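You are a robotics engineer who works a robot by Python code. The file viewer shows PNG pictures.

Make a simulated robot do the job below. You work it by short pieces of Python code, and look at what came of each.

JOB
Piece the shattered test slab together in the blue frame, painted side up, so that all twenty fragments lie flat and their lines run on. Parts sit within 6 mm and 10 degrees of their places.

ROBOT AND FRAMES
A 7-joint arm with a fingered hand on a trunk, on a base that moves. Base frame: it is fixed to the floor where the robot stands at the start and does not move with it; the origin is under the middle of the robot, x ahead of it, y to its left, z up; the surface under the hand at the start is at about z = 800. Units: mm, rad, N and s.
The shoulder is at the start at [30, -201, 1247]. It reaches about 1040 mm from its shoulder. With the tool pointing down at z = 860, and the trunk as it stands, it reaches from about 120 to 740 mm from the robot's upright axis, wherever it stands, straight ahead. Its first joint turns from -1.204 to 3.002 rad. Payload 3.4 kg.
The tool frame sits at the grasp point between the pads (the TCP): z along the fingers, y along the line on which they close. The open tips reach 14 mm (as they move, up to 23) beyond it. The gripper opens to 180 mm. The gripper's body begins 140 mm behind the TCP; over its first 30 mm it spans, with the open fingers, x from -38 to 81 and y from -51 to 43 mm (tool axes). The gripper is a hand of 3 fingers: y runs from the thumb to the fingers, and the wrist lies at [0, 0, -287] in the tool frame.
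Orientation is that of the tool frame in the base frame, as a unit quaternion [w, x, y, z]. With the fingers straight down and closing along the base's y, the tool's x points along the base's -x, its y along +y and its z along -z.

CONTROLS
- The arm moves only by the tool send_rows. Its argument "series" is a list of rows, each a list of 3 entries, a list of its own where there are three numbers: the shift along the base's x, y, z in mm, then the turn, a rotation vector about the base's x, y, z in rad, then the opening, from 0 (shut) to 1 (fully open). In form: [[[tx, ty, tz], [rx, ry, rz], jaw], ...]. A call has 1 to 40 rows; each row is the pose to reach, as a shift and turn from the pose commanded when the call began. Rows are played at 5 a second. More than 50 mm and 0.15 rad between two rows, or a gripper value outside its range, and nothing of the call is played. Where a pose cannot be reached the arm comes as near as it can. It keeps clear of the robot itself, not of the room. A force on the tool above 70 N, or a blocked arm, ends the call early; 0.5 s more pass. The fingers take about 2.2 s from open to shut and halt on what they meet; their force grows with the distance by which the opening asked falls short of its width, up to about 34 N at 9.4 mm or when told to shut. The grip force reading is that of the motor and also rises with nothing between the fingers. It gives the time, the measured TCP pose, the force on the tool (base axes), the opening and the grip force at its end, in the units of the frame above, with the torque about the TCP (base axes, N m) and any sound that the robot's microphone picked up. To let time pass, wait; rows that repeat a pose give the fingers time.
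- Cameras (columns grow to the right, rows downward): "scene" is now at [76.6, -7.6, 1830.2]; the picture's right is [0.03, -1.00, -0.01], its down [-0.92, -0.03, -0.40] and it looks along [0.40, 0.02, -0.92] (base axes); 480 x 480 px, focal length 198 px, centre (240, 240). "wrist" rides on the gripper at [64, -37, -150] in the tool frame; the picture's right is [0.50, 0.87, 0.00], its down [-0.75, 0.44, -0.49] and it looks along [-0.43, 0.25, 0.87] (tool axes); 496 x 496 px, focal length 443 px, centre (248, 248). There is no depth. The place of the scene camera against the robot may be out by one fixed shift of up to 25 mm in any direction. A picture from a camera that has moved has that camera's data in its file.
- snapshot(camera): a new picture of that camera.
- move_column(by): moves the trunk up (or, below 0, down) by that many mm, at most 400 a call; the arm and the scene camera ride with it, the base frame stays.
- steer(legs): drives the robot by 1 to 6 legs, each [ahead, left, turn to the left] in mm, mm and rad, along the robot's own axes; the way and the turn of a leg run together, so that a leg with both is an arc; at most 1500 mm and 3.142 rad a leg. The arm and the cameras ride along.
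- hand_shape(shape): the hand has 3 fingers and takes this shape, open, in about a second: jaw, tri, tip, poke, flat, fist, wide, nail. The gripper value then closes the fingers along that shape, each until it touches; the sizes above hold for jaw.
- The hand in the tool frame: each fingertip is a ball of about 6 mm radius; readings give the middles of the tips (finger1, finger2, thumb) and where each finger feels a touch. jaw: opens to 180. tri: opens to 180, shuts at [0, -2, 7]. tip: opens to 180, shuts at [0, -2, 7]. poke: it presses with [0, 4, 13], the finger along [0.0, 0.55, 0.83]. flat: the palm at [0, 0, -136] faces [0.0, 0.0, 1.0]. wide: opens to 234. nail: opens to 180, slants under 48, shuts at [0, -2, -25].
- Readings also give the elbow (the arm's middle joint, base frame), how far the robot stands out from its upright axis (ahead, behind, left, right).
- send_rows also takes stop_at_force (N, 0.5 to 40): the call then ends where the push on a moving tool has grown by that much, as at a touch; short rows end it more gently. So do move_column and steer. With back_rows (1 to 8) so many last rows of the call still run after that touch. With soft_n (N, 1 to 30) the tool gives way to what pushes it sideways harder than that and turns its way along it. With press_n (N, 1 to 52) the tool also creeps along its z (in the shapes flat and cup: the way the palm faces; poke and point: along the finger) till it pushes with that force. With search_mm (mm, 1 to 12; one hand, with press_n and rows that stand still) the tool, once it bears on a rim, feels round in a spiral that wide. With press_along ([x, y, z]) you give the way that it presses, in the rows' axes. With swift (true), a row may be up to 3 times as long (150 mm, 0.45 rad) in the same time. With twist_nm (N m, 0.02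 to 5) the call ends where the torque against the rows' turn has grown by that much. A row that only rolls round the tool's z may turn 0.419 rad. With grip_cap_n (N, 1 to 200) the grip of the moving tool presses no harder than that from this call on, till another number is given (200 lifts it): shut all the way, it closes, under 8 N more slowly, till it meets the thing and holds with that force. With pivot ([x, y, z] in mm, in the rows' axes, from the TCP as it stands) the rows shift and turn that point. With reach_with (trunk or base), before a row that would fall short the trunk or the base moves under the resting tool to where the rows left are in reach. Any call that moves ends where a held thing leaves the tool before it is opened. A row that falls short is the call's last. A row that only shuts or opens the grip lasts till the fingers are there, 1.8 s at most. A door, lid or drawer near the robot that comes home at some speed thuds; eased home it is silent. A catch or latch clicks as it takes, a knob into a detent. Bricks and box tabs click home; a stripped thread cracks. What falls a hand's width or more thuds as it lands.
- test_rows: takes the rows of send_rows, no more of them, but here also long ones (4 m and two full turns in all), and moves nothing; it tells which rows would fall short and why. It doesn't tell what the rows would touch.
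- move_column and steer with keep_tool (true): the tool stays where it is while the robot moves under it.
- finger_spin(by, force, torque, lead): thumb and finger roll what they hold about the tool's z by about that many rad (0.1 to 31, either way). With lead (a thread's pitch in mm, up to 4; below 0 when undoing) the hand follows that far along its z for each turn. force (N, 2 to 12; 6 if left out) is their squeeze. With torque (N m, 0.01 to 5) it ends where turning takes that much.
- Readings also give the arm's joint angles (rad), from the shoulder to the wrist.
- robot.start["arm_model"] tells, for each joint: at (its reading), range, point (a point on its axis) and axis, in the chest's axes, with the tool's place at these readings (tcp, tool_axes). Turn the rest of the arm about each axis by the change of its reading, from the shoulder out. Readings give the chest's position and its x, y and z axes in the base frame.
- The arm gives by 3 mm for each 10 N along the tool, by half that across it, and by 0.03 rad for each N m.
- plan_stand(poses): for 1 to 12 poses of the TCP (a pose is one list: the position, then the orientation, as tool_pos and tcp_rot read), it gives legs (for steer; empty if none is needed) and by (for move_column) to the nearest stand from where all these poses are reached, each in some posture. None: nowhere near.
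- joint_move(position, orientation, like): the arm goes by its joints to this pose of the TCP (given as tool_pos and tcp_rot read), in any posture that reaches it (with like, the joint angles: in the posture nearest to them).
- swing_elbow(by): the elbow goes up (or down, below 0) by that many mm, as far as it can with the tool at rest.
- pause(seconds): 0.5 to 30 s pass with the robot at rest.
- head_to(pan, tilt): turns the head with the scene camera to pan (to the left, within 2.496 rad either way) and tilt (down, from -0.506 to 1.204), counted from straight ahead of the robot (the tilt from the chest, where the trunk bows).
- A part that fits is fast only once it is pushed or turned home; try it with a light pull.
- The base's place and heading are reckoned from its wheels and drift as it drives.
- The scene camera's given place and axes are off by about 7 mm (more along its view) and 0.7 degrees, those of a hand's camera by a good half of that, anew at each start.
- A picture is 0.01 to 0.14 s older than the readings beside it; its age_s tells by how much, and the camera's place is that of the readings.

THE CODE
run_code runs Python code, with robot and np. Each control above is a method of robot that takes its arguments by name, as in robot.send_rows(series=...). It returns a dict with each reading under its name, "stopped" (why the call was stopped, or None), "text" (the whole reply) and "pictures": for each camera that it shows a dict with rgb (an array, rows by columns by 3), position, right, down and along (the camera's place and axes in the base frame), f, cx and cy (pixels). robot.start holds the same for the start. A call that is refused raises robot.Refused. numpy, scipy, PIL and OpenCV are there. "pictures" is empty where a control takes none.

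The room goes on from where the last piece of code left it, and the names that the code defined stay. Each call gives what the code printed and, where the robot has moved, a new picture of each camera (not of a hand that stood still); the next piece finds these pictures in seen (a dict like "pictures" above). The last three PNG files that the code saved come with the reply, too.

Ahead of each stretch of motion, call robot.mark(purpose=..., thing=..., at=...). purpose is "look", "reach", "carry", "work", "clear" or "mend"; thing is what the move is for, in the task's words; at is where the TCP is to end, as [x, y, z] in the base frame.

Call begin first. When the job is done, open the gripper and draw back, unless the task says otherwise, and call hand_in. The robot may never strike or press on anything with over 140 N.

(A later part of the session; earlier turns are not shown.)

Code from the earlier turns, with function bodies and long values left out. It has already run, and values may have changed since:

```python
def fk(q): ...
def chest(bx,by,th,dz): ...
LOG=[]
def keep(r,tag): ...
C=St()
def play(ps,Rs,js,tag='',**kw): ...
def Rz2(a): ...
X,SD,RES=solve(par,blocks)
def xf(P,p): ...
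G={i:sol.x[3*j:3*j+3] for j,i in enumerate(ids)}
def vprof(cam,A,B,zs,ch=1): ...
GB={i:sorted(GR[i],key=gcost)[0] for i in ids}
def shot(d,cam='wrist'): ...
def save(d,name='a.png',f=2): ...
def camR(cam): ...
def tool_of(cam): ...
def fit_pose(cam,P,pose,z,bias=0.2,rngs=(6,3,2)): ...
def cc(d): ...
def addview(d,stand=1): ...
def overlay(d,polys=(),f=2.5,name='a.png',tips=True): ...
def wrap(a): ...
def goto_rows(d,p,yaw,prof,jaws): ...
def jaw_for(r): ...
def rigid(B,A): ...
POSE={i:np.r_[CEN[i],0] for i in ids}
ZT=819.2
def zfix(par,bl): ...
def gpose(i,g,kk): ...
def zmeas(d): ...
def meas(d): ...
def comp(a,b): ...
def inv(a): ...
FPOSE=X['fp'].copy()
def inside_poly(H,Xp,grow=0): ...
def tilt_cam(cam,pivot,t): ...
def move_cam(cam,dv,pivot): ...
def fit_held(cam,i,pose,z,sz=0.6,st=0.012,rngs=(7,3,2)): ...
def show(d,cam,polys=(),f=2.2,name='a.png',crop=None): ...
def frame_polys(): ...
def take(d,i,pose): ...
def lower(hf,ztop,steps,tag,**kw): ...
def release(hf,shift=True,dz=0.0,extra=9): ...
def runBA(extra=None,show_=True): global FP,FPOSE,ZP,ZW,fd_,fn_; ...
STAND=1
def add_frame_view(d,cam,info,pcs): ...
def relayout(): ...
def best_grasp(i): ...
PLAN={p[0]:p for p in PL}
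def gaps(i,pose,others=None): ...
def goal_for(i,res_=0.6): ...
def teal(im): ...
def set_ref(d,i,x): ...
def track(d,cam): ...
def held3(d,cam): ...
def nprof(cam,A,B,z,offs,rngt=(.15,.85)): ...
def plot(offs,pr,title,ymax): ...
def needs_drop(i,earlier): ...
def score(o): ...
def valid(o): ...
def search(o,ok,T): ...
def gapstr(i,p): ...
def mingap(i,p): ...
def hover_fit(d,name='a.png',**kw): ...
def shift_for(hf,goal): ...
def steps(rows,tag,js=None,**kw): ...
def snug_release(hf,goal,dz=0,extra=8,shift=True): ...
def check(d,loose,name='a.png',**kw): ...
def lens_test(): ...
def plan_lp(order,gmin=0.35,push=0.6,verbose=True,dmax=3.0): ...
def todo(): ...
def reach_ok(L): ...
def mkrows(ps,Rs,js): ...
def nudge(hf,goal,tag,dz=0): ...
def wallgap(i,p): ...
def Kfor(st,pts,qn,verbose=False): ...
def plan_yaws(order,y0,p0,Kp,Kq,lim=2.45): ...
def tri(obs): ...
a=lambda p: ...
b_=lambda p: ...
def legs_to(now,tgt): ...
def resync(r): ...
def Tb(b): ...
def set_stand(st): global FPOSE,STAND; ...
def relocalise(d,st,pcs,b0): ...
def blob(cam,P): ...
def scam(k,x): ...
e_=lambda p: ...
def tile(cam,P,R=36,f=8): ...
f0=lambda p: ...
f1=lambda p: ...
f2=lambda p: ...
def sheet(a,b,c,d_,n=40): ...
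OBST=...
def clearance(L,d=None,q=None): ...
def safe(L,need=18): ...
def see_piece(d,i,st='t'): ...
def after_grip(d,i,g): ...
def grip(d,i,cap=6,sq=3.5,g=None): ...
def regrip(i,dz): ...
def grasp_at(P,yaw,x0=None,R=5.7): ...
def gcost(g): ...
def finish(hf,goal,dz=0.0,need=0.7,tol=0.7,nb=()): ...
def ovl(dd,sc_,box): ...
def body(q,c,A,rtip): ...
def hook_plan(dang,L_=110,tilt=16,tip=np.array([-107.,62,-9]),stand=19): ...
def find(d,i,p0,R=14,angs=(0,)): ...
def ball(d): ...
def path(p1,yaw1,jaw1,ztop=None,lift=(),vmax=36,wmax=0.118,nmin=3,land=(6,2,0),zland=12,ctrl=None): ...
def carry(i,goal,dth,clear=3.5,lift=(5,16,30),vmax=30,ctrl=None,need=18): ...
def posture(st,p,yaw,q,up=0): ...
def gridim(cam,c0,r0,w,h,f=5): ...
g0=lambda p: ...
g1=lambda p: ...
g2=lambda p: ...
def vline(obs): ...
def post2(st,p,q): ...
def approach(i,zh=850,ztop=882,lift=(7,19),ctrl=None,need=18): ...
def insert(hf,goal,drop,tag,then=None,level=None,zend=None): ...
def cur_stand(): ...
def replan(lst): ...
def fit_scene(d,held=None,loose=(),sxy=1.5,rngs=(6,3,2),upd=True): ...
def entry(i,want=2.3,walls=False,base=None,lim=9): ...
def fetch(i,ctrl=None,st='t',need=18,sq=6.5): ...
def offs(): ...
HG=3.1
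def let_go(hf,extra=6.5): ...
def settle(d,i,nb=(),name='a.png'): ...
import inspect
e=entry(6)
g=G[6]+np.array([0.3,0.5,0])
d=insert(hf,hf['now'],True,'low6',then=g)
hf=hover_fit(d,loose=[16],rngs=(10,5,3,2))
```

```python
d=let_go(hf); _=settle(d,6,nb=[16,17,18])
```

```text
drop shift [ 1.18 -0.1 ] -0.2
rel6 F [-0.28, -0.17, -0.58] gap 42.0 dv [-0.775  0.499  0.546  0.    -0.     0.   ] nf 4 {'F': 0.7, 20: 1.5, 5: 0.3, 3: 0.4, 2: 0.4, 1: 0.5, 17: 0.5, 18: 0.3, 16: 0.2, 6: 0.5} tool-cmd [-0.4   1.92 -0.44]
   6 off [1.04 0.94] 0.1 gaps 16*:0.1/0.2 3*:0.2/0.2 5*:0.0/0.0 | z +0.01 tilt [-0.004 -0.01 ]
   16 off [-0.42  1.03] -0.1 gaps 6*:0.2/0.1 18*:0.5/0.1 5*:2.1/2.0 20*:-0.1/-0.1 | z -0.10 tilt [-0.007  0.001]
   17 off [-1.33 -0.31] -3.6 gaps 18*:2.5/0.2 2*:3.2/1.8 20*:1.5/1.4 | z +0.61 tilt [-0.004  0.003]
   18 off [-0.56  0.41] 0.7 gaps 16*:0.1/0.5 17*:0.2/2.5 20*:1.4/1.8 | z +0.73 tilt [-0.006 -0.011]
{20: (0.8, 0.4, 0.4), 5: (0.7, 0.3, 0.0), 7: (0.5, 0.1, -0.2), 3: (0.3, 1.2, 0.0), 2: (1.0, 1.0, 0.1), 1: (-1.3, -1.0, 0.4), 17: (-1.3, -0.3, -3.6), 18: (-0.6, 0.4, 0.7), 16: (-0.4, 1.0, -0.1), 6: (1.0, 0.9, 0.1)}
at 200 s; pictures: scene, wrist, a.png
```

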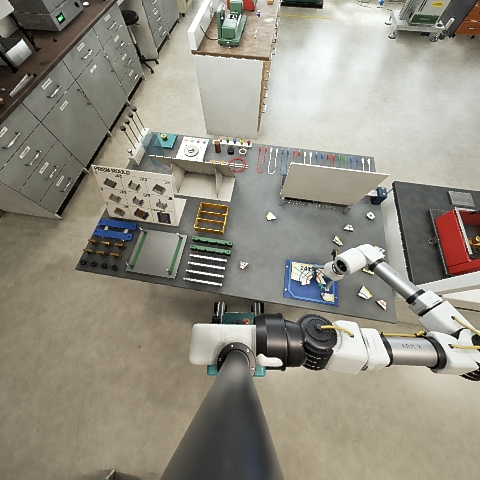

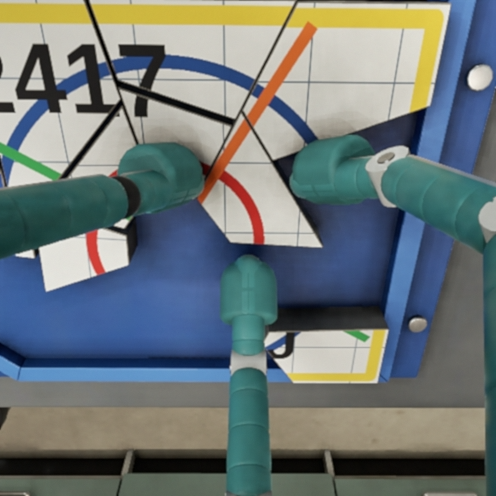

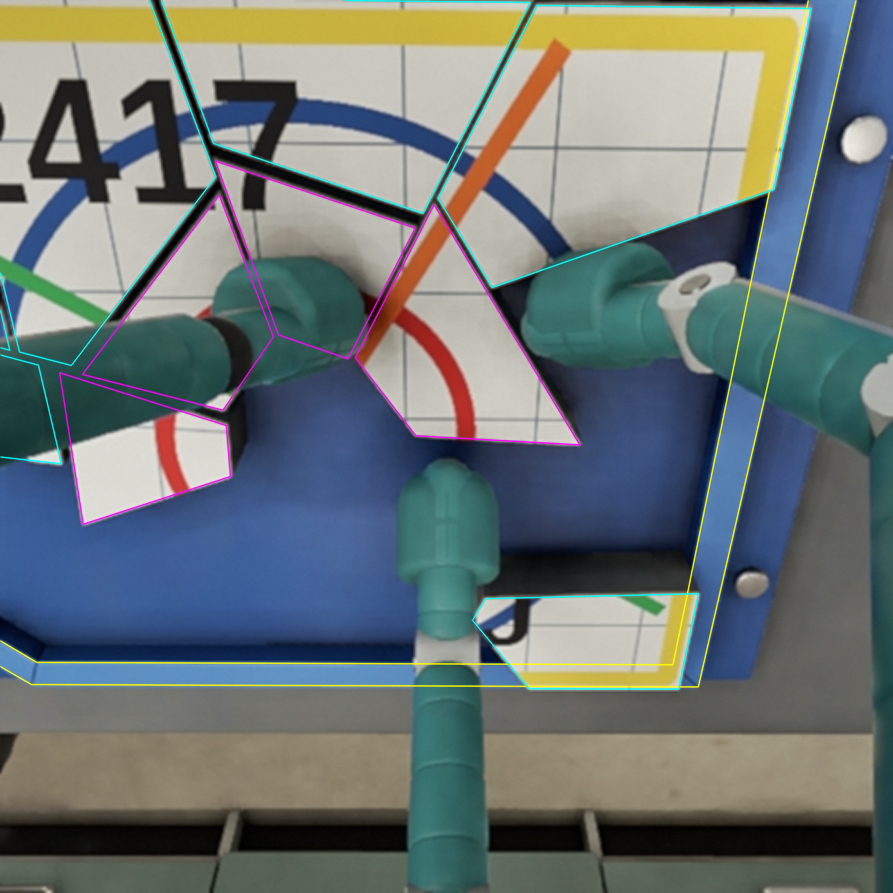

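```python
import types
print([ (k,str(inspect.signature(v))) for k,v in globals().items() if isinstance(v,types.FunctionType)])
print({i:GB[i] for i in [10,15,9,19,12,14,11,13,8,4]})
print({i:POSE[i].round(2) for i in [10,15,9,19,12,14,11,13,8,4]})
print({i:G[i].round(2) for i in G})
print(C.p,C.yaw,C.jaw)
```

```text
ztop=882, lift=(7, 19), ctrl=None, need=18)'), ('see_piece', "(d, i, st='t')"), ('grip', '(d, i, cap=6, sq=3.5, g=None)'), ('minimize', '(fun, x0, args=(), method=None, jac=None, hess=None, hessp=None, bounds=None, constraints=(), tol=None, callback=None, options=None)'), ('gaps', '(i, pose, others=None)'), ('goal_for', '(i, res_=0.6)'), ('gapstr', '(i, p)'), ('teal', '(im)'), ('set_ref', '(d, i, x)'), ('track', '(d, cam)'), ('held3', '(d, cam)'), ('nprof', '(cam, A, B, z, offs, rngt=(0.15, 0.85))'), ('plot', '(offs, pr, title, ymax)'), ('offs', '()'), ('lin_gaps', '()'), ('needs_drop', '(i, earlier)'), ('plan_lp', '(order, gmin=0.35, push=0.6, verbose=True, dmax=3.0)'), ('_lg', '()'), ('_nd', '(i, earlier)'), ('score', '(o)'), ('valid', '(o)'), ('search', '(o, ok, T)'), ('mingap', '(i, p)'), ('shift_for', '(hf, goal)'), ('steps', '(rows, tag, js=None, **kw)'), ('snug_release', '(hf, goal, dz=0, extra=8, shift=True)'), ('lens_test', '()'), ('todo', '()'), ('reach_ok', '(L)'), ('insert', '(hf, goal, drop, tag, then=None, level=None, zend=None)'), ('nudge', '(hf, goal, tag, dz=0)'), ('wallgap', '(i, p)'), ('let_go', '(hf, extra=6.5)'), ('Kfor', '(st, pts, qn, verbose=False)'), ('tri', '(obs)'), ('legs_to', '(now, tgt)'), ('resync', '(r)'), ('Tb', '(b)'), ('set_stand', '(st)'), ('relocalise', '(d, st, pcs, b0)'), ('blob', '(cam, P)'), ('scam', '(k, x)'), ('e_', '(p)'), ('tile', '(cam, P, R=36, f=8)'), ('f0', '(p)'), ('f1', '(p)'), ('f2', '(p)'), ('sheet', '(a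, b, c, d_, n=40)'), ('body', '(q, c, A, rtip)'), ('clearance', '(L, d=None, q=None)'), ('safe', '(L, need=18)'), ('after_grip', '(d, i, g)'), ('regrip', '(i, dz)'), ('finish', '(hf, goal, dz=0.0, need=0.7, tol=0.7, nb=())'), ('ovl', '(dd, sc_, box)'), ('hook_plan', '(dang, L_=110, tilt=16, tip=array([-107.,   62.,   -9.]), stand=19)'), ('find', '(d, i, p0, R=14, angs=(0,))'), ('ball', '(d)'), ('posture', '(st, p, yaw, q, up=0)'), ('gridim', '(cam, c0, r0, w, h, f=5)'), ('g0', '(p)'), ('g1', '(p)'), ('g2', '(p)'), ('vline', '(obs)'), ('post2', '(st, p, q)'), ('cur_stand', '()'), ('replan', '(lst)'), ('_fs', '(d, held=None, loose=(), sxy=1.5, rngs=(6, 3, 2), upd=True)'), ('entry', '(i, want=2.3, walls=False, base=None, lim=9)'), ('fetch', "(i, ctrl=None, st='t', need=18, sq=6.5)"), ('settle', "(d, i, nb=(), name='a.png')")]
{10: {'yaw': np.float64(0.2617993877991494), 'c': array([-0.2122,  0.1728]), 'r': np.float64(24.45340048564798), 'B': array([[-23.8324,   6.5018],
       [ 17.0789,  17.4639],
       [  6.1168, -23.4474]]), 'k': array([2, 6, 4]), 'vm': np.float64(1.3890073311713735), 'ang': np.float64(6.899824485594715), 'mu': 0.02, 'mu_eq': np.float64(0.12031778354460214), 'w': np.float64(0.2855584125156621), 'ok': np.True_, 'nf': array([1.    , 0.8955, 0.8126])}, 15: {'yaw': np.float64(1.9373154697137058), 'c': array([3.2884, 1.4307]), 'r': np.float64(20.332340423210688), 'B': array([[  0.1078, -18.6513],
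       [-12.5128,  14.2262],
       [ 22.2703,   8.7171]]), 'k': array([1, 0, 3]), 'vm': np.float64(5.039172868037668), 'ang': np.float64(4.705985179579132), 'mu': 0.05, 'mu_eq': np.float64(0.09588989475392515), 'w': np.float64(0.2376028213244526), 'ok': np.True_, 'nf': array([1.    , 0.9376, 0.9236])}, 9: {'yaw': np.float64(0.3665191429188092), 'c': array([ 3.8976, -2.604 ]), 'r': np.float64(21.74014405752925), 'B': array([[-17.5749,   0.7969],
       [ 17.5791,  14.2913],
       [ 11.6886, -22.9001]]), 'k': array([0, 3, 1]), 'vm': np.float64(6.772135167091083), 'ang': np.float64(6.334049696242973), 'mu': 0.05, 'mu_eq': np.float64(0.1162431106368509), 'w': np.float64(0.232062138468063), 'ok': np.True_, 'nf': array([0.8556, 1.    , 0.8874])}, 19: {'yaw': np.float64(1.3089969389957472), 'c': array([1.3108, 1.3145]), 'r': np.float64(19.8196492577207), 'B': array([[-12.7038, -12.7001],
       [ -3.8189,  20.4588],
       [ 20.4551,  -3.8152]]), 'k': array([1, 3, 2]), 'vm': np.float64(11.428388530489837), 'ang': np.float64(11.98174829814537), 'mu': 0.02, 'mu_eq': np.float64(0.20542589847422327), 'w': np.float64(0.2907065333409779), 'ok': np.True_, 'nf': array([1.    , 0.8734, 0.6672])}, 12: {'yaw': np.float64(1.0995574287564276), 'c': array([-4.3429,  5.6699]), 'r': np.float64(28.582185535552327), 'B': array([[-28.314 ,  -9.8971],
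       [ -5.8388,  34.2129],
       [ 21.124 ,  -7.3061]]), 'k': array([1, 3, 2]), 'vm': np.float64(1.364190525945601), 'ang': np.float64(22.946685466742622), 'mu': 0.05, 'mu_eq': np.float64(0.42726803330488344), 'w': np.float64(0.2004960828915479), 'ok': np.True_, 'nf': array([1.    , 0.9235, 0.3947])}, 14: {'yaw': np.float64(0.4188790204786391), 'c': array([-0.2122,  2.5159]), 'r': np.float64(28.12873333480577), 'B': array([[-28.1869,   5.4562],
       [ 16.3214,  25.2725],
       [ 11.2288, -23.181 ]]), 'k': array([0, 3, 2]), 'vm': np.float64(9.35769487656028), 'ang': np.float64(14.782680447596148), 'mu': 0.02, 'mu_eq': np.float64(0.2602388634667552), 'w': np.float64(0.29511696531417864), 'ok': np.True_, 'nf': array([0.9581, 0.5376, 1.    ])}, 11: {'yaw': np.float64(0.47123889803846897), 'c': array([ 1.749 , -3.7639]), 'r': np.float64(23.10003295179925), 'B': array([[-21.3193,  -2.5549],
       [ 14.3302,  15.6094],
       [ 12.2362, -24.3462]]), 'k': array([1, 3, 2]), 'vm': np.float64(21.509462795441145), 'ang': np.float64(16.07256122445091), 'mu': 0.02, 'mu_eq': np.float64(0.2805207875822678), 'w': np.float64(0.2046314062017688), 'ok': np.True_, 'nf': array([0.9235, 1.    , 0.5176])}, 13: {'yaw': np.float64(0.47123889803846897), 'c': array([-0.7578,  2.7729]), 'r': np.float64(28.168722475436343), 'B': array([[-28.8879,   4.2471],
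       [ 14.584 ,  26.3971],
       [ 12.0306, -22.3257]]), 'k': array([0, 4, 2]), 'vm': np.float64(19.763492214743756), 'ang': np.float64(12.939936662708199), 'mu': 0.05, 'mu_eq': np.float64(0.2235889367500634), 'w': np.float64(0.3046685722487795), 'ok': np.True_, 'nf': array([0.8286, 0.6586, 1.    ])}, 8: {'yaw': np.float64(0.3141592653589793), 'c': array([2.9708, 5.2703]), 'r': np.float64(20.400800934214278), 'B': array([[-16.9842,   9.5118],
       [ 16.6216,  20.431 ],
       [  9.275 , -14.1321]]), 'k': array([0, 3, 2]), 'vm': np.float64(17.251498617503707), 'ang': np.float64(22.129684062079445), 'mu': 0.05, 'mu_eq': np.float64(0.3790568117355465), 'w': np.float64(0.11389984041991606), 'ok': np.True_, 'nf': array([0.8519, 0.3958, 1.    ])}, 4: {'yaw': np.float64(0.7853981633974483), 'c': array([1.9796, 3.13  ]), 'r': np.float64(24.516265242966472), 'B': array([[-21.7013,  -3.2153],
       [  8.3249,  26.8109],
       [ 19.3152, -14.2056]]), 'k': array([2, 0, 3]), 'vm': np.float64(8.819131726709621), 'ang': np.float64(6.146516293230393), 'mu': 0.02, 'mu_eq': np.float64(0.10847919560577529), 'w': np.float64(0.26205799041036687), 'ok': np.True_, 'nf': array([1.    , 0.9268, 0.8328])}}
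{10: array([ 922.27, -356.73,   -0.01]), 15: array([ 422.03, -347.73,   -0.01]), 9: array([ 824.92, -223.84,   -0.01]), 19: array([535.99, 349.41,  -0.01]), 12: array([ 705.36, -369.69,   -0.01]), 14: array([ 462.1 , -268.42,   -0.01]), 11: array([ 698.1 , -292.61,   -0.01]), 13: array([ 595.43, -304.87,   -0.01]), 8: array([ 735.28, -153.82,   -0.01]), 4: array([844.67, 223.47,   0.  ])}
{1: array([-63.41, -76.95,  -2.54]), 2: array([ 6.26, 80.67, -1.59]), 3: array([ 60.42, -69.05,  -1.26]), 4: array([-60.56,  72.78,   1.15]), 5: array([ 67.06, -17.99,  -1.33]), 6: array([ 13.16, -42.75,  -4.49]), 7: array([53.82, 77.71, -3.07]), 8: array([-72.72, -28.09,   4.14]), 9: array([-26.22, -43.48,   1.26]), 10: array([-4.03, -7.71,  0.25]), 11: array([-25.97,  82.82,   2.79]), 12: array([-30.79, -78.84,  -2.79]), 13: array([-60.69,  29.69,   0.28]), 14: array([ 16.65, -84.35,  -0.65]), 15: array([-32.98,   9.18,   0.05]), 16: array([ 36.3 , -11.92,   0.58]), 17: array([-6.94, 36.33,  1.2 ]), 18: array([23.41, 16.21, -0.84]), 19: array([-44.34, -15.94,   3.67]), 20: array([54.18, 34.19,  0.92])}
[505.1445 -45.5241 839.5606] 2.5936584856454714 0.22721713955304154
at 200 s; pictures: none, as the robot has not moved
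```

```python
q0=np.array(C.last['joint angles']); print(cur_stand(), X['b3'])
for st in [(225,120,0.1,0),(240,140,0.1,0),(240,160,0.05,0),(250,180,0.0,0),(215,120,0.0,0),(230,100,0.15,0),(250,140,0.1,0)]:
    print(st)
    for kk in range(-1,3):
        xy,y=gpose(10,GB[10],kk)
        print('  ',kk,round(y,2),posture(st,np.r_[xy,822],y,q0.copy()))
    print('   place',posture(st,np.r_[comp(FPOSE,G[10])[:2],840],2.0,q0.copy()))
print(wrap(comp(FPOSE,G[10])[2]-POSE[10][2]))
```

```text
(177.2, 338.8, 0.098, -1.5) [1.1819 0.9615 0.0057]
(225, 120, 0.1, 0)
   -1 -1.84 (np.float64(0.0), array([ 1.15,  1.35, -1.49,  0.73, -2.26,  0.72,  0.43]), array([ 569., -303., 1140.]), {'board': 33, 'post': 56, 'bluebox': 54})
   0 0.26 (np.float64(0.0), array([ 1.16,  1.36, -1.54,  0.73, -2.21,  0.71, -1.66]), array([ 570., -304., 1143.]), {'post': 54, 'bluebox': 54})
   1 2.35 (np.float64(0.0), array([ 1.18,  1.37, -1.6 ,  0.72, -2.17,  0.7 , -3.75]), array([ 570., -305., 1146.]), {'post': 53, 'bluebox': 52})
   2 4.44 (np.float64(0.0), array([ 1.15,  1.35, -1.49,  0.73, -2.26,  0.72,  0.43]), array([ 569., -303., 1140.]), {'board': 33, 'post': 56, 'bluebox': 54})
   place (np.float64(0.149), array([ 1.39,  1.53, -2.52,  2.46, -1.92,  0.6 , -1.7 ]), array([ 545., -346., 1186.]), {})
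(240, 140, 0.1, 0)
   -1 -1.84 (np.float64(0.0), array([ 1.11,  1.41, -1.48,  0.78, -2.23,  0.73,  0.42]), array([ 570., -300., 1137.]), {'board': 33, 'post': 58, 'bluebox': 53})
   0 0.26 (np.float64(0.0), array([ 1.13,  1.41, -1.53,  0.78, -2.19,  0.71, -1.67]), array([ 570., -301., 1140.]), {'post': 57, 'bluebox': 53})
   1 2.35 (np.float64(0.0), array([ 1.14,  1.42, -1.59,  0.77, -2.14,  0.7 , -3.76]), array([ 571., -302., 1144.]), {'post': 56, 'bluebox': 52})
   2 4.44 (np.float64(0.0), array([ 1.11,  1.41, -1.48,  0.78, -2.23,  0.73,  0.42]), array([ 570., -300., 1137.]), {'board': 33, 'post': 58, 'bluebox': 53})
   place (np.float64(0.192), array([ 1.37,  1.6 , -2.52,  2.46, -1.9 ,  0.59, -1.77]), array([ 540., -345., 1186.]), {})
(240, 160, 0.05, 0)
   -1 -1.84 (np.float64(0.0), array([ 1.21,  1.31, -1.49,  0.6 , -2.29,  0.69,  0.32]), array([ 578., -265., 1151.]), {'board': 33, 'bluebox': 53})
   0 0.26 (np.float64(0.0), array([ 1.22,  1.31, -1.55,  0.6 , -2.24,  0.68, -1.78]), array([ 579., -266., 1153.]), {'bluebox': 53})
   1 2.35 (np.float64(0.0), array([ 1.23,  1.32, -1.6 ,  0.59, -2.19,  0.67, -3.87]), array([ 579., -266., 1156.]), {'bluebox': 52})
   2 4.44 (np.float64(0.0), array([ 1.21,  1.31, -1.49,  0.6 , -2.29,  0.69,  0.32]), array([ 578., -265., 1151.]), {'board': 33, 'bluebox': 53})
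   place (np.float64(0.177), array([ 1.37,  1.64, -2.52,  2.46, -1.9 ,  0.58, -1.86]), array([ 504., -349., 1191.]), {'post': 34})
(250, 180, 0.0, 0)
   -1 -1.84 (np.float64(0.0), array([ 1.27,  1.24, -1.5 ,  0.47, -2.32,  0.66,  0.23]), array([ 588., -239., 1164.]), {'board': 33, 'bluebox': 54})
   0 0.26 (np.float64(0.0), array([ 1.28,  1.24, -1.56,  0.46, -2.27,  0.65, -1.86]), array([ 589., -239., 1165.]), {'bluebox': 54})
   1 2.35 (np.float64(0.0), array([ 1.29,  1.24, -1.61,  0.46, -2.22,  0.64, -3.95]), array([ 589., -238., 1167.]), {'bluebox': 52})
   2 4.44 (np.float64(0.0), array([ 1.27,  1.24, -1.5 ,  0.47, -2.32,  0.66,  0.23]), array([ 588., -239., 1164.]), {'board': 33, 'bluebox': 54})
   place (np.float64(0.18), array([ 1.37,  1.67, -2.52,  2.46, -1.9 ,  0.57, -1.94]), array([ 478., -349., 1193.]), {'post': 24})
(215, 120, 0.0, 0)
   -1 -1.84 (np.float64(0.001), array([ 1.38,  1.06, -1.45,  0.23, -2.44,  0.58,  0.23]), array([ 593., -241., 1192.]), {'board': 33, 'bluebox': 54})
   0 0.26 (np.float64(0.001), array([ 1.39,  1.06, -1.51,  0.22, -2.38,  0.58, -1.87]), array([ 593., -239., 1192.]), {'bluebox': 54})
   1 2.35 (np.float64(0.002), array([ 1.39,  1.06, -1.58,  0.21, -2.31,  0.58, -3.97]), array([ 594., -237., 1192.]), {'bluebox': 53})
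   2 4.44 (np.float64(0.001), array([ 1.38,  1.06, -1.45,  0.23, -2.44,  0.58,  0.23]), array([ 593., -241., 1192.]), {'board': 33, 'bluebox': 54})
   place (np.float64(0.082), array([ 1.41,  1.45, -2.52,  2.46, -1.94,  0.6 , -1.72]), array([ 511., -355., 1188.]), {'post': 37})
(230, 100, 0.15, 0)
   -1 -1.84 (np.float64(0.0), array([ 1.05,  1.45, -1.47,  0.9 , -2.2 ,  0.75,  0.53]), array([ 565., -338., 1129.]), {'board': 33, 'post': 31, 'bluebox': 53})
   0 0.26 (np.float64(0.0), array([ 1.07,  1.46, -1.53,  0.9 , -2.16,  0.73, -1.56]), array([ 566., -340., 1133.]), {'post': 30, 'bluebox': 53})
   1 2.35 (np.float64(0.0), array([ 1.09,  1.47, -1.58,  0.9 , -2.11,  0.72, -3.65]), array([ 566., -341., 1138.]), {'post': 29, 'bluebox': 52})
   2 4.44 (np.float64(0.0), array([ 1.05,  1.45, -1.47,  0.9 , -2.2 ,  0.75,  0.53]), array([ 565., -338., 1129.]), {'board': 33, 'post': 31, 'bluebox': 53})
   place (np.float64(0.167), array([ 1.38,  1.49, -2.52,  2.46, -1.92,  0.61, -1.61]), array([ 583., -337., 1181.]), {})
(250, 140, 0.1, 0)
   -1 -1.84 (np.float64(0.0), array([ 1.07,  1.44, -1.47,  0.86, -2.21,  0.74,  0.45]), array([ 568., -310., 1132.]), {'board': 33, 'post': 49, 'bluebox': 53})
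   0 0.26 (np.float64(0.0), array([ 1.09,  1.45, -1.53,  0.85, -2.17,  0.72, -1.64]), array([ 568., -312., 1136.]), {'post': 48, 'bluebox': 53})
   1 2.35 (np.float64(0.0), array([ 1.11,  1.46, -1.59,  0.85, -2.12,  0.71, -3.73]), array([ 569., -313., 1140.]), {'post': 46, 'bluebox': 52})
   2 4.44 (np.float64(0.0), array([ 1.07,  1.44, -1.47,  0.86, -2.21,  0.74,  0.45]), array([ 568., -310., 1132.]), {'board': 33, 'post': 49, 'bluebox': 53})
   place (np.float64(0.213), array([ 1.36,  1.59, -2.52,  2.46, -1.9 ,  0.59, -1.76]), array([ 552., -343., 1183.]), {})
0.21977055625338116
at 200 s; pictures: none, as the robot has not moved
```

```python
seenb=[]
for l in LOG:
    b=l.get('robot x, y, heading')
    if b is not None and (not seenb or np.linalg.norm(np.array(b[:2])-seenb[-1][:2])>15): seenb.append(np.array(b)); print(l['tag'],b,l.get('stands out'),l['stopped'])
print(robot.start['text'][-1500:])
for k,t in OBST.items(): print(k,t.data.min(0).round(),t.data.max(0).round())
from PIL import Image
s=robot.snapshot(camera='scene')['pictures']['scene']
Image.fromarray(s['rgb'][150:400,190:440]).resize((1000,1000),Image.BICUBIC).save('a.png')
```

```text
start [-0.2, -1.2, 0.003] [520.0, 256.0, 238.0, 633.0] None
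drive1 [151.6, 244.1, -0.006] [521.0, 270.0, 255.0, 633.0] None
driveB [226.0, 447.2, 0.325] [530.0, 281.0, 271.0, 573.0] None
driveA2 [172.2, 332.8, 0.098] [356.0, 284.0, 269.0, 659.0] None
clock: 0.0
tool_pos: [419.8, -314.5, 1035.7]
tcp_rot: [0.0, 0.0, 1.0, 0.0]
force: [-0.6, 0.9, 0.2]
moment: [-0.01, 0.04, -0.01]
finger_gap: 180.2
grip_force: 0.1
shape: jaw
fingertips: [[83.4, 48.0, 6.8], [-83.1, 47.9, 7.0], [-0.4, -96.4, 6.7]]
joint angles: [1.047, 1.14, -0.658, 1.967, -1.641, 2.019, 2.276]
elbow: [194.3, -544.7, 1174.8]
trunk travel left (down, up): [-354.0, 188.0]
robot x, y, heading: [-0.2, -1.2, 0.003]
stands out: [520.0, 256.0, 238.0, 633.0]
chest position: [13.2, -7.0, 1247.3]
chest axes: [[0.9993, 0.0002, -0.0364], [0.0, 1.0, 0.0054], [0.0364, -0.0054, 0.9993]]
head pan, tilt: [0.03, 1.159]
board [ 906. -228.  800.] [ 967.  189. 1163.]
board2 [945. 473. 804.] [1131.  877. 1070.]
post [ 457. -480.  700.] [ 508. -424. 1600.]
bluebox [1003. -420.  800.] [1070. -364.  902.]
mould [700. 480. 843.] [875. 650. 843.]
counter [ 510. -600.  865.] [1150. -480.  865.]
at 200 s; pictures: a.png
```

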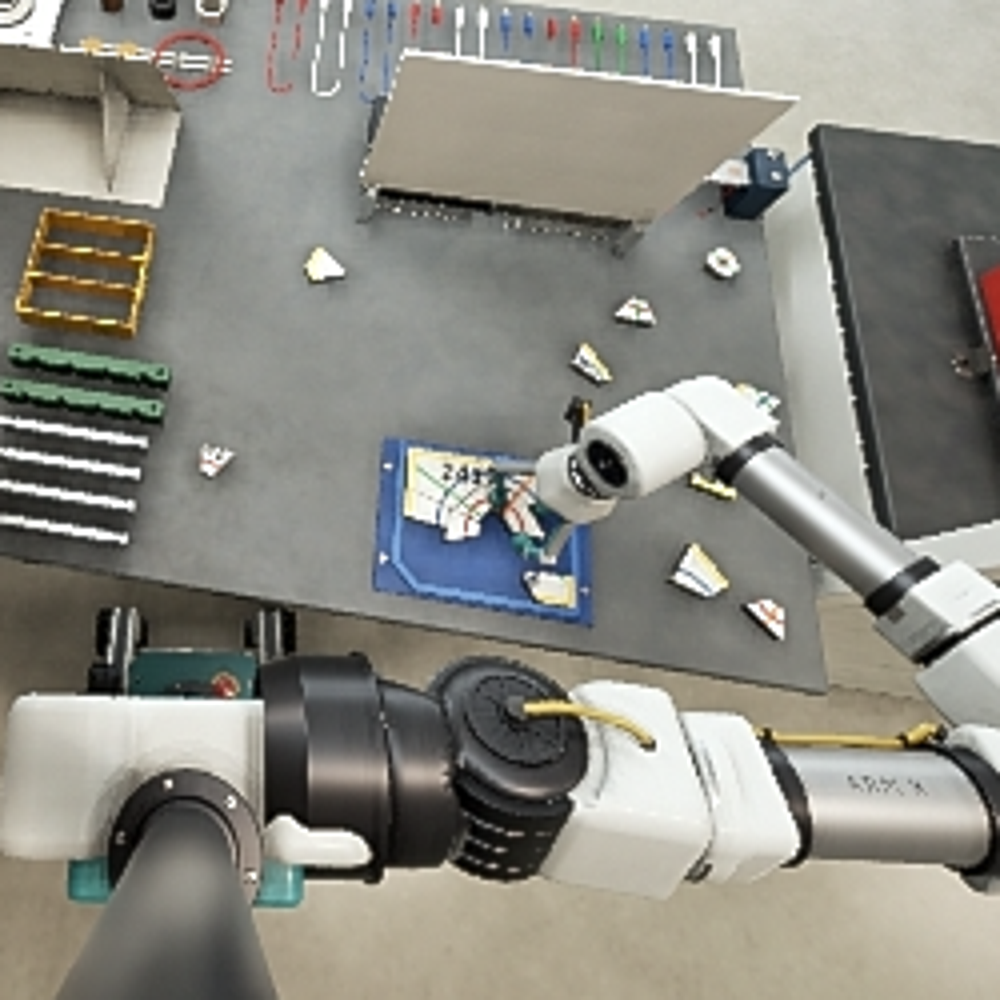

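```python
def drive_clear(q,s0,s1,rtip=36,n=12):
    worst={}; T=Tb(X['b%d'%STAND])
    for a in np.linspace(0,1,n):
        st=np.array(s0)+(np.array(s1)-np.array(s0))*a; c,A=chest(*st); S,r_,nm=body(q,c,A,rtip); S[:,:2]=xf(S[:,:2],T)
        for o,tr in OBST.items():
            ds=tr.query(S)[0]-r_; m=ds.argmin()
            if ds[m]<worst.get(o,(120,))[0]: worst[o]=(round(ds[m]),nm[m],round(a,1))
    t,R,pts,_=fk(q); return worst,(c+A@t).round(),(c+A@pts[3]).round()
sC=(225,125,0.1,-1.5)
for p in [(700,-70),(760,-100),(790,-130),(810,-140),(800,-170),(790,-80),(820,-160)]:
    L=path(np.r_[p,885],0.26,jaw_for(GB[10]['r']+9),lift=(7,19),land=(0,),zland=0)
    w,q,el=clearance(L); print(p,len(L[0]),w,q.round(2),el); print('     drive',drive_clear(q,cur_stand(),sC))
```

```text
(700, -70) 23 {} [-0.9   2.52 -0.22  1.75 -1.43  0.33 -1.12] [ 398. -198. 1313.]
     drive ({'post': (-49, 'forearm', np.float64(0.9)), 'board': (110, 'block', np.float64(0.6))}, array([ 752., -283.,  885.]), array([ 450., -410., 1313.]))
(760, -100) 23 {'board': (112, 'block', 22)} [-1.1   2.52  0.02  1.56 -1.43  0.37 -1.25] [ 411. -194. 1291.]
     drive ({'board': (77, 'finger', np.float64(0.9)), 'post': (-48, 'forearm', np.float64(0.9)), 'counter': (120, 'finger', np.float64(1.0))}, array([ 800., -316.,  889.]), array([ 463., -406., 1291.]))
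(790, -130) 23 {'board': (110, 'block', 22)} [-1.1   2.52 -0.    1.47 -1.38  0.34 -1.35] [ 411. -194. 1290.]
     drive ({'board': (69, 'finger', np.float64(0.7)), 'post': (-50, 'forearm', np.float64(0.9)), 'counter': (95, 'finger', np.float64(1.0))}, array([ 819., -346.,  893.]), array([ 463., -407., 1291.]))
(810, -140) 23 {'board': (105, 'finger', 21)} [-1.1   2.52 -0.01  1.44 -1.37  0.32 -1.38] [ 411. -194. 1290.]
     drive ({'board': (62, 'finger', np.float64(0.7)), 'post': (-51, 'forearm', np.float64(0.9)), 'counter': (88, 'finger', np.float64(1.0))}, array([ 829., -357.,  896.]), array([ 463., -407., 1290.]))
(800, -170) 23 {'board': (105, 'hand', 21)} [-1.1   2.52 -0.03  1.37 -1.34  0.33 -1.46] [ 411. -195. 1289.]
     drive ({'board': (71, 'finger', np.float64(0.6)), 'post': (-50, 'forearm', np.float64(1.0)), 'counter': (65, 'finger', np.float64(1.0))}, array([ 826., -384.,  894.]), array([ 463., -407., 1290.]))
(790, -80) 23 {'board': (71, 'block', 22)} [ 0.8   1.46 -1.07  1.42 -2.34  1.06 -1.38] [ 446. -131. 1084.]
     drive ({'board': (27, 'hand', np.float64(0.8)), 'post': (0, 'forearm', np.float64(1.0))}, array([ 842., -292.,  885.]), array([ 499., -343., 1085.]))
(820, -160) 23 {'board': (99, 'finger', 21)} [-1.1   2.52 -0.02  1.39 -1.34  0.31 -1.44] [ 411. -195. 1290.]
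     drive ({'board': (61, 'finger', np.float64(0.6)), 'post': (-51, 'forearm', np.float64(1.0)), 'counter': (74, 'finger', np.float64(1.0))}, array([ 835., -376.,  897.]), array([ 463., -407., 1290.]))
at 200 s; pictures: none, as the robot has not moved
```

```python
import dis
used=set()
for k_,v_ in list(globals().items()):
    if isinstance(v_,types.FunctionType) and v_.__globals__ is globals():
        def walk(co):
            for ins in dis.get_instructions(co):
                if ins.opname=='LOAD_GLOBAL': used.add((ins.argval,k_))
            for c_ in co.co_consts:
                if isinstance(c_,types.CodeType): walk(c_)
        walk(v_.__code__)
from collections import defaultdict
U_=defaultdict(list)
for a_,b_ in used:
    if a_ in globals() and not callable(globals()[a_]) and not isinstance(globals()[a_],types.ModuleType): U_[a_].append(b_)
for a_ in sorted(U_): print(a_,sorted(U_[a_])[:8])
```

```text
ADJ2 ['_lg', 'gaps', 'layres', 'lin_gaps']
AX ['fk']
BORD ['_lg', 'gaps', 'layres', 'lin_gaps', 'score']
C ['after_grip', 'approach', 'carry', 'check', 'clearance', 'cur_stand', 'goto_rows', 'grip']
CA ['chest']
CEN ['runBA', 'texture']
CH ['chest']
FF ['carry']
FO ['add_frame_view', 'lens_test', 'runBA']
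FP ['draw', 'runBA']
FPOSE ['_fs', 'carry', 'fit_scene', 'frame_polys', 'hover_fit', 'plan_yaws', 'release', 'replan']
FR ['stand']
G ['_lg', '_nd', 'check', 'entry', 'gaps', 'goal_for', 'hover_fit', 'lin_gaps']
GAM ['edge_pts', 'lin']
GB ['_nd', 'approach', 'best_grasp', 'grip', 'plan_yaws', 'regrip']
HG ['approach', 'grip']
HID ['_lg', 'entry', 'gapstr', 'lin_gaps', 'mingap', 'wallgap']
Hd ['after_grip', 'carry', 'fetch', 'finish', 'held3', 'hover_fit', 'let_go', 'release']
LOG ['keep']
MP ['tool_of']
MR ['tool_of']
ND ['needs_drop']
OBST ['clearance', 'drive_clear', 'post2', 'posture']
ORDER ['todo']
P0 ['stand']
PLACED ['_fs', 'check', 'entry', 'fit_scene', 'gaps', 'gapstr', 'goal_for', 'let_go']
PLAN ['approach', 'grip', 'replan']
PO ['add_frame_view', 'lens_test', 'relocalise', 'runBA', 'see_piece']
POSE ['after_grip', 'gpose', 'plan_yaws', 'replan', 'see_piece', 'set_stand']
POSEW ['relocalise', 'set_stand']
PT ['fk']
R0 ['fk']
RNG ['ik']
SCN ['scam']
SD ['relocalise', 'runBA']
SH ['_fs', '_lg', '_nd', 'add_frame_view', 'after_grip', 'best_grasp', 'check', 'find']
STAND ['add_frame_view', 'clearance', 'drive_clear', 'runBA', 'see_piece']
SV ['lens_test', 'runBA']
T0 ['fk']
TH ['_fs']
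TIP ['ball']
V ['fn', 'vcam']
VIEWS ['addview', 'lens_test', 'runBA']
X ['_fs', 'add_frame_view', 'cc', 'clearance', 'drive_clear', 'frame_polys', 'lens_test', 'relocalise']
XS ['ovl']
ZF ['insert']
ZP ['_fs', 'add_frame_view', 'carry', 'check', 'hover_fit', 'insert', 'settle']
ZT ['after_grip', 'approach', 'find', 'grip', 'relocalise', 'runBA', 'see_piece', 'take']
ZW ['_fs', 'finish', 'frame_polys', 'insert']
best ['texture']
fd_ ['_lg', 'gaps', 'layres', 'lin_gaps']
fn_ ['_lg', 'gaps', 'layres', 'lin_gaps']
ids ['layres', 'plan_lp', 'relayout', 'runBA', 'set_stand']
p2 ['hook_plan']
q0 ['fk', 'stand']
robot ['approach', 'carry', 'let_go', 'play', 'reach_ok', 'regrip', 'release', 'shot']
at 200 s; pictures: none, as the robot has not moved
```

```python
am=robot.start['arm_model']; print(type(am), list(am.keys()) if isinstance(am,dict) else len(am))
try: q0=np.array([j_['at'] for j_ in am['joints']])
except Exception as ex: print(ex, am); q0=np.array(robot.start['joint angles'])
print(q0)
qc=np.array(C.last['joint angles']); c_,A_=chest(*cur_stand()); print(c_+A_@fk(qc)[0], C.last['tool_pos'])
for st in [(225,120,0.1,0),(225,140,0.1,0),(240,140,0.1,0),(240,160,0.05,0),(225,110,0.05,0),(225,140,0.15,0)]:
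    print(st)
    for kk in range(-1,3):
        xy,y=gpose(10,GB[10],kk)
        print('  ',kk,round(y,2),posture(st,np.r_[xy,822],y,qc.copy()))
    print('   place',posture(st,np.r_[comp(FPOSE,G[10])[:2],840],2.0,qc.copy()))
```

```text
<class 'dict'> ['at', 'range', 'point', 'axis', 'slides', 'tcp', 'tool_axes']
'joints' {'at': [1.0472, 1.14005, -0.65886, 1.96629, -1.64148, 2.01987, 2.27573], 'range': [[-1.15192, 2.96706], [-0.40143, 2.56563], [-2.56563, 2.56563], [0.03491, 2.51327], [-2.86234, 2.86234], [-2.00713, 2.00713], [-3.00197, 3.00197]], 'point': [[17.0, -119.4, 1.2], [17.0, -194.3, 1.6], [58.7, -299.3, -21.9], [184.4, -536.1, -63.5], [282.0, -493.0, -12.9], [400.6, -300.4, 94.7], [402.7, -301.0, 39.7]], 'axis': [[-0.0002, -1.0, 0.0054], [-0.498, -0.0045, -0.8672], [0.3618, -0.9099, -0.203], [-0.3183, -0.3253, 0.8905], [0.6692, 0.5882, 0.4541], [-0.6474, 0.7615, -0.0324], [0.0381, -0.0102, -0.9992]], 'slides': [False, False, False, False, False, False, False], 'tcp': [411.6, -303.3, -192.3], 'tool_axes': [[-0.9993, -0.0003, -0.0381], [0.0001, 0.9999, -0.0102], [0.0381, -0.0102, -0.9992]]}
[ 1.047  1.14  -0.658  1.967 -1.641  2.019  2.276]
[505.0677 -40.4215 843.0157] [504.2, -44.4, 838.7]
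(225, 120, 0.1, 0)
   -1 -1.84 (np.float64(0.001), array([ 1.29,  0.82, -1.28,  0.51, -1.72,  1.42, -3.1 ]), array([ 573., -310., 1169.]), {'board': 33, 'post': 49, 'bluebox': 54})
   0 0.26 (np.float64(0.001), array([ 1.3 ,  0.83, -1.32,  0.51, -1.69,  1.41,  1.08]), array([ 573., -310., 1171.]), {'post': 49, 'bluebox': 54})
   1 2.35 (np.float64(0.001), array([ 1.3 ,  0.82, -1.3 ,  0.51, -1.71,  1.41, -1.01]), array([ 573., -310., 1170.]), {'post': 49, 'bluebox': 52})
   2 4.44 (np.float64(0.001), array([ 1.29,  0.82, -1.28,  0.51, -1.72,  1.42, -3.1 ]), array([ 573., -310., 1169.]), {'board': 33, 'post': 49, 'bluebox': 54})
   place (np.float64(0.0), array([ 1.07,  1.03, -1.42,  2.46, -1.98,  1.58,  1.08]), array([ 501., -370., 1136.]), {'post': 23})
(225, 140, 0.1, 0)
   -1 -1.84 (np.float64(0.0), array([ 1.3 ,  0.81, -1.28,  0.42, -1.72,  1.41, -3.18]), array([ 578., -284., 1170.]), {'board': 33, 'bluebox': 53})
   0 0.26 (np.float64(0.0), array([ 1.31,  0.81, -1.32,  0.42, -1.69,  1.4 ,  1.01]), array([ 578., -284., 1172.]), {'bluebox': 53})
   1 2.35 (np.float64(0.0), array([ 1.31,  0.81, -1.3 ,  0.42, -1.7 ,  1.41, -1.09]), array([ 578., -284., 1171.]), {'bluebox': 52})
   2 4.44 (np.float64(0.0), array([ 1.3 ,  0.81, -1.28,  0.42, -1.72,  1.41, -3.18]), array([ 578., -284., 1170.]), {'board': 33, 'bluebox': 53})
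   place (np.float64(0.002), array([ 1.67,  1.02, -2.09,  2.46, -1.92,  1.26,  1.16]), array([ 530., -348., 1245.]), {'post': 56})
(240, 140, 0.1, 0)
   -1 -1.84 (np.float64(0.0), array([ 1.28,  0.88, -1.28,  0.56, -1.71,  1.41, -3.11]), array([ 573., -308., 1169.]), {'board': 33, 'post': 51, 'bluebox': 54})
   0 0.26 (np.float64(0.0), array([ 1.29,  0.88, -1.32,  0.56, -1.68,  1.4 ,  1.08]), array([ 574., -308., 1171.]), {'post': 51, 'bluebox': 54})
   1 2.35 (np.float64(0.0), array([ 1.28,  0.88, -1.3 ,  0.56, -1.69,  1.41, -1.02]), array([ 574., -308., 1170.]), {'post': 51, 'bluebox': 52})
   2 4.44 (np.float64(0.0), array([ 1.28,  0.88, -1.28,  0.56, -1.71,  1.41, -3.11]), array([ 573., -308., 1169.]), {'board': 33, 'post': 51, 'bluebox': 54})
   place (np.float64(0.033), array([ 2.02,  0.75, -2.52,  2.46, -1.88,  0.94,  1.33]), array([ 593., -278., 1342.]), {})
(240, 160, 0.05, 0)
   -1 -1.84 (np.float64(0.0), array([ 1.32,  0.76, -1.28,  0.38, -1.73,  1.41, -3.23]), array([ 582., -269., 1171.]), {'board': 33, 'bluebox': 53})
   0 0.26 (np.float64(0.0), array([ 1.32,  0.76, -1.31,  0.38, -1.7 ,  1.4 ,  0.96]), array([ 582., -269., 1172.]), {'bluebox': 53})
   1 2.35 (np.float64(0.0), array([ 1.32,  0.76, -1.3 ,  0.38, -1.72,  1.41, -1.13]), array([ 582., -268., 1171.]), {'bluebox': 52})
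   2 4.44 (np.float64(0.0), array([ 1.32,  0.76, -1.28,  0.38, -1.73,  1.41, -3.23]), array([ 582., -269., 1171.]), {'board': 33, 'bluebox': 53})
   place (np.float64(0.018), array([ 2.03,  0.82, -2.52,  2.46, -1.88,  0.96,  1.22]), array([ 557., -293., 1337.]), {})
(225, 110, 0.05, 0)
   -1 -1.84 (np.float64(0.001), array([ 1.31,  0.73, -1.28,  0.47, -1.75,  1.42, -3.11]), array([ 573., -309., 1168.]), {'board': 33, 'post': 50, 'bluebox': 54})
   0 0.26 (np.float64(0.001), array([ 1.32,  0.73, -1.31,  0.47, -1.72,  1.41,  1.08]), array([ 573., -309., 1170.]), {'post': 50, 'bluebox': 54})
   1 2.35 (np.float64(0.001), array([ 1.32,  0.73, -1.29,  0.47, -1.74,  1.42, -1.01]), array([ 573., -309., 1169.]), {'post': 50, 'bluebox': 52})
   2 4.44 (np.float64(0.001), array([ 1.31,  0.73, -1.28,  0.47, -1.75,  1.42, -3.11]), array([ 573., -309., 1168.]), {'board': 33, 'post': 50, 'bluebox': 54})
   place (np.float64(0.0), array([ 1.08,  0.94, -1.42,  2.42, -1.98,  1.62,  1.07]), array([ 500., -370., 1124.]), {'post': 23})
(225, 140, 0.15, 0)
   -1 -1.84 (np.float64(0.001), array([ 1.27,  0.9 , -1.28,  0.51, -1.69,  1.41, -3.14]), array([ 575., -297., 1171.]), {'board': 33, 'post': 59, 'bluebox': 54})
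   0 0.26 (np.float64(0.001), array([ 1.29,  0.91, -1.32,  0.51, -1.66,  1.4 ,  1.05]), array([ 576., -297., 1173.]), {'post': 59, 'bluebox': 54})
   1 2.35 (np.float64(0.001), array([ 1.28,  0.9 , -1.3 ,  0.51, -1.68,  1.4 , -1.05]), array([ 576., -297., 1172.]), {'post': 59, 'bluebox': 52})
   2 4.44 (np.float64(0.001), array([ 1.27,  0.9 , -1.28,  0.51, -1.69,  1.41, -3.14]), array([ 575., -297., 1171.]), {'board': 33, 'post': 59, 'bluebox': 54})
   place (np.float64(0.023), array([ 2.02,  0.85, -2.52,  2.46, -1.88,  0.98,  1.29]), array([ 578., -291., 1332.]), {})
at 200 s; pictures: none, as the robot has not moved
```

```python
q0=np.array(am['at']); sC=(228,138,0.14,-1.5)
for p in [(700,-70),(760,-100),(760,-140),(780,-160),(790,-190),(760,-180),(800,-140)]:
    L=path(np.r_[p,885],2.35,jaw_for(GB[10]['r']+9),lift=(7,19),land=(0,),zland=0)
    w,q,el=clearance(L); print(p,len(L[0]),w,q.round(2),el); print('     drive',drive_clear(q,cur_stand(),sC))
```

```text
(700, -70) 9 {} [ 1.2   1.33 -1.26  1.56 -1.67  1.48 -0.46] [ 375. -213. 1206.]
     drive ({'board': (53, 'camera', np.float64(1.0)), 'post': (-47, 'forearm', np.float64(1.0))}, array([ 771., -248.,  885.]), array([ 452., -404., 1206.]))
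(760, -100) 11 {'board': (63, 'camera', 10)} [ 1.24  1.21 -1.25  1.28 -1.69  1.52 -0.62] [ 416. -191. 1196.]
     drive ({'board': (7, 'camera', np.float64(0.7)), 'post': (-38, 'forearm', np.float64(1.0))}, array([ 832., -276.,  885.]), array([ 492., -380., 1196.]))
(760, -140) 11 {'board': (60, 'camera', 9)} [ 1.24  1.23 -1.25  1.2  -1.68  1.51 -0.72] [ 409. -195. 1198.]
     drive ({'board': (21, 'camera', np.float64(0.5)), 'post': (-49, 'forearm', np.float64(1.0))}, array([ 834., -316.,  885.]), array([ 485., -385., 1199.]))
(780, -160) 12 {'board': (39, 'camera', 10)} [ 1.26  1.18 -1.25  1.07 -1.69  1.51 -0.8 ] [ 425. -185. 1196.]
     drive ({'board': (9, 'camera', np.float64(0.4)), 'post': (-35, 'forearm', np.float64(1.0)), 'counter': (103, 'finger', np.float64(1.0)), 'bluebox': (117, 'finger', np.float64(1.0))}, array([ 855., -335.,  885.]), array([ 501., -374., 1196.]))
(790, -190) 12 {'board': (28, 'camera', 11)} [ 1.28  1.15 -1.24  0.94 -1.69  1.52 -0.91] [ 434. -179. 1196.]
     drive ({'board': (12, 'camera', np.float64(0.2)), 'post': (-28, 'forearm', np.float64(1.0)), 'counter': (78, 'finger', np.float64(1.0)), 'bluebox': (94, 'finger', np.float64(1.0))}, array([ 866., -364.,  885.]), array([ 510., -368., 1196.]))
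(760, -180) 12 {'board': (58, 'camera', 10)} [ 1.24  1.24 -1.25  1.11 -1.67  1.5  -0.83] [ 405. -198. 1200.]
     drive ({'board': (36, 'camera', np.float64(0.4)), 'post': (-50, 'forearm', np.float64(1.0)), 'counter': (84, 'finger', np.float64(1.0))}, array([ 835., -356.,  885.]), array([ 481., -387., 1201.]))
(800, -140) 12 {'board': (21, 'camera', 11)} [ 1.28  1.11 -1.25  1.03 -1.71  1.53 -0.79] [ 445. -171. 1192.]
     drive ({'board': (-16, 'camera', np.float64(0.5)), 'post': (-10, 'forearm', np.float64(1.0)), 'bluebox': (98, 'finger', np.float64(1.0))}, array([ 874., -314.,  885.]), array([ 520., -359., 1193.]))
at 200 s; pictures: none, as the robot has not moved
```

```python
def rel2(s0,s1,p):  # where the tool must be at stand s0 so that it is at p at stand s1
    return np.array(s0[:2])+Rz2(s0[2]-s1[2])@(np.array(p[:2])-np.array(s1[:2]))
xy10,y10=gpose(10,GB[10],1); s0=cur_stand()
for s1 in [(225,150,0.3),(225,130,0.3),(225,140,0.25),(225,150,0.33),(220,130,0.3),(225,120,0.22),(225,165,0.33)]:
    s1=(*s1,-1.5); p=rel2(s0,s1,xy10-[8,0]); L=path(np.r_[p,880],y10-(s1[2]-s0[2]),jaw_for(GB[10]['r']+9),lift=(7,19),land=(0,),zland=0,ztop=885)
    w,q,el=clearance(L); print(s1,p.round(),len(L[0]),w,q.round(2),el); print('     drive',drive_clear(q,s0,s1)); print('     pick',posture(s1,np.r_[xy10,822],y10,q.copy()))
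```

```text
(225, 150, 0.3, -1.5) [ 751. -296.] 13 {'post': (86, 'forearm', 9), 'board': (112, 'camera', 10)} [ 1.25  1.23 -1.24  0.76 -1.65  1.48 -0.96] [ 410. -195. 1200.]
     drive ({'board': (53, 'finger', np.float64(0.6)), 'post': (35, 'forearm', np.float64(0.9)), 'counter': (84, 'finger', np.float64(1.0)), 'bluebox': (55, 'finger', np.float64(1.0))}, array([ 917., -356.,  880.]), array([ 563., -324., 1201.]))
     pick (np.float64(0.001), array([ 1.16,  1.16, -1.24,  0.65, -1.61,  1.38, -1.01]), array([ 575., -309., 1177.]), {'post': 51, 'bluebox': 52})
(225, 130, 0.3, -1.5) [ 755. -276.] 13 {'post': (93, 'forearm', 9), 'board': (97, 'camera', 11)} [ 1.25  1.23 -1.24  0.82 -1.65  1.49 -0.9 ] [ 409. -196. 1200.]
     drive ({'board': (45, 'finger', np.float64(0.5)), 'post': (22, 'forearm', np.float64(0.9)), 'counter': (84, 'finger', np.float64(1.0)), 'bluebox': (55, 'finger', np.float64(1.0))}, array([ 917., -356.,  880.]), array([ 562., -345., 1200.]))
     pick (np.float64(0.001), array([ 1.16,  1.17, -1.25,  0.72, -1.62,  1.38, -0.95]), array([ 573., -331., 1177.]), {'post': 37, 'bluebox': 52})
(225, 140, 0.25, -1.5) [ 783. -256.] 13 {'post': (106, 'forearm', 8), 'board': (59, 'camera', 11)} [ 1.28  1.14 -1.23  0.74 -1.69  1.5  -0.95] [ 436. -178. 1196.]
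     drive ({'board': (30, 'finger', np.float64(0.5)), 'post': (33, 'forearm', np.float64(1.0)), 'bluebox': (55, 'finger', np.float64(1.0)), 'counter': (83, 'finger', np.float64(1.0))}, array([ 917., -356.,  880.]), array([ 562., -330., 1196.]))
     pick (np.float64(0.001), array([ 1.19,  1.08, -1.24,  0.64, -1.66,  1.4 , -1.  ]), array([ 573., -315., 1172.]), {'post': 46, 'bluebox': 52})
(225, 150, 0.33, -1.5) [ 731. -313.] 13 {'post': (76, 'forearm', 10), 'counter': (116, 'finger', 11)} [ 1.23  1.28 -1.24  0.78 -1.63  1.47 -0.96] [ 393. -204. 1203.]
     drive ({'post': (32, 'forearm', np.float64(0.9)), 'counter': (84, 'finger', np.float64(1.0)), 'board': (60, 'finger', np.float64(0.7)), 'bluebox': (55, 'finger', np.float64(1.0))}, array([ 917., -356.,  880.]), array([ 563., -327., 1204.]))
     pick (np.float64(0.001), array([ 1.14,  1.21, -1.25,  0.68, -1.58,  1.37, -1.01]), array([ 575., -312., 1180.]), {'post': 49, 'bluebox': 52})
(220, 130, 0.3, -1.5) [ 760. -277.] 13 {'post': (94, 'forearm', 9), 'board': (94, 'camera', 11)} [ 1.25  1.21 -1.24  0.79 -1.66  1.49 -0.92] [ 415. -192. 1199.]
     drive ({'board': (45, 'finger', np.float64(0.5)), 'post': (25, 'forearm', np.float64(0.9)), 'counter': (84, 'finger', np.float64(1.0)), 'bluebox': (55, 'finger', np.float64(1.0))}, array([ 917., -356.,  880.]), array([ 562., -341., 1199.]))
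     pick (np.float64(0.001), array([ 1.17,  1.15, -1.24,  0.69, -1.62,  1.39, -0.96]), array([ 573., -326., 1176.]), {'post': 40, 'bluebox': 52})
(225, 120, 0.22, -1.5) [ 803. -218.] 13 {'post': (117, 'forearm', 7), 'board': (20, 'camera', 11)} [ 1.29  1.1  -1.23  0.78 -1.71  1.51 -0.9 ] [ 451. -167. 1193.]
     drive ({'board': (10, 'finger', np.float64(0.5)), 'post': (24, 'forearm', np.float64(1.0)), 'bluebox': (54, 'finger', np.float64(1.0)), 'counter': (83, 'finger', np.float64(1.0))}, array([ 917., -356.,  880.]), array([ 561., -348., 1193.]))
     pick (np.float64(0.001), array([ 1.21,  1.04, -1.24,  0.67, -1.69,  1.41, -0.95]), array([ 571., -332., 1170.]), {'post': 35, 'bluebox': 52})
(225, 165, 0.33, -1.5) [ 728. -327.] 13 {'post': (72, 'forearm', 10), 'counter': (102, 'finger', 11)} [ 1.24  1.27 -1.24  0.73 -1.62  1.47 -1.  ] [ 395. -203. 1203.]
     drive ({'post': (44, 'forearm', np.float64(0.9)), 'counter': (84, 'finger', np.float64(1.0)), 'board': (65, 'finger', np.float64(0.8)), 'bluebox': (55, 'finger', np.float64(1.0))}, array([ 917., -356.,  880.]), array([ 565., -310., 1204.]))
     pick (np.float64(0.001), array([ 1.14,  1.2 , -1.25,  0.62, -1.57,  1.37, -1.06]), array([ 578., -294., 1180.]), {'bluebox': 52})
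at 200 s; pictures: none, as the robot has not moved
```

```python
s0=cur_stand(); s1=(225,165,0.32,-1.5); p=rel2(s0,s1,xy10-[8,0]); yw=y10-(s1[2]-s0[2])
L=path(np.r_[p,880],yw,jaw_for(GB[10]['r']+9),lift=(7,19),land=(0,),zland=0,ztop=885)
assert reach_ok(L) and safe(L)
robot.mark(purpose='reach',thing='fragment 10',at=[float(xy10[0]),float(xy10[1]),ZT+HG])
d=play(*L,tag='stretch10'); C.yaw=yw; shot(d); dS=d
w=drive_clear(np.array(d['joint angles']),cur_stand(),s1); print(d['stopped'],d['joint angles'],d['elbow'],w)
assert d['stopped'] is None and all(v[0]>=30 for v in w[0].values())
r=robot.steer(legs=legs_to(np.array(d['robot x, y, heading']),s1[:3])); d=keep(r,'driveC'); resync(r); shot(d); print(r['text'])
```

```text
clearance {'post': (75, 'forearm', 10), 'counter': (108, 'finger', 12)} q [ 1.24  1.25 -1.24  0.72 -1.63  1.48 -1.  ] [ 401. -200. 1202.]
None [1.241, 1.283, -1.243, 0.794, -1.637, 1.475, -0.965] [394.2, -204.4, 1205.7] ({'post': (36, 'forearm', np.float64(0.9)), 'counter': (91, 'finger', np.float64(1.0)), 'board': (57, 'finger', np.float64(0.7)), 'bluebox': (62, 'finger', np.float64(1.0))}, array([ 912., -351.,  886.]), array([ 557., -317., 1206.]))
clock: 204.9
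tool_pos: [908.9, -350.2, 883.6]
tcp_rot: [0.004, 0.923, -0.385, 0.004]
force: [0.8, 0.3, -0.1]
moment: [0.0, 0.01, -0.03]
finger_gap: 56.0
grip_force: 0.0
shape: jaw
fingertips: [[29.4, 18.1, 7.8], [-29.7, 17.6, 6.9], [-0.2, -34.5, 7.0]]
joint angles: [1.244, 1.292, -1.244, 0.824, -1.641, 1.478, -0.944]
elbow: [550.2, -316.8, 1210.8]
trunk travel left (down, up): [-354.0, 189.0]
robot x, y, heading: [222.5, 169.3, 0.317]
stands out: [578.0, 290.0, 268.0, 812.0]
chest position: [236.9, 163.6, 1247.9]
chest axes: [[0.9497, 0.3111, -0.0365], [-0.3111, 0.9504, 0.007], [0.0368, 0.0047, 0.9993]]
head pan, tilt: [0.03, 1.159]
at 205 s; pictures: scene, wrist
```

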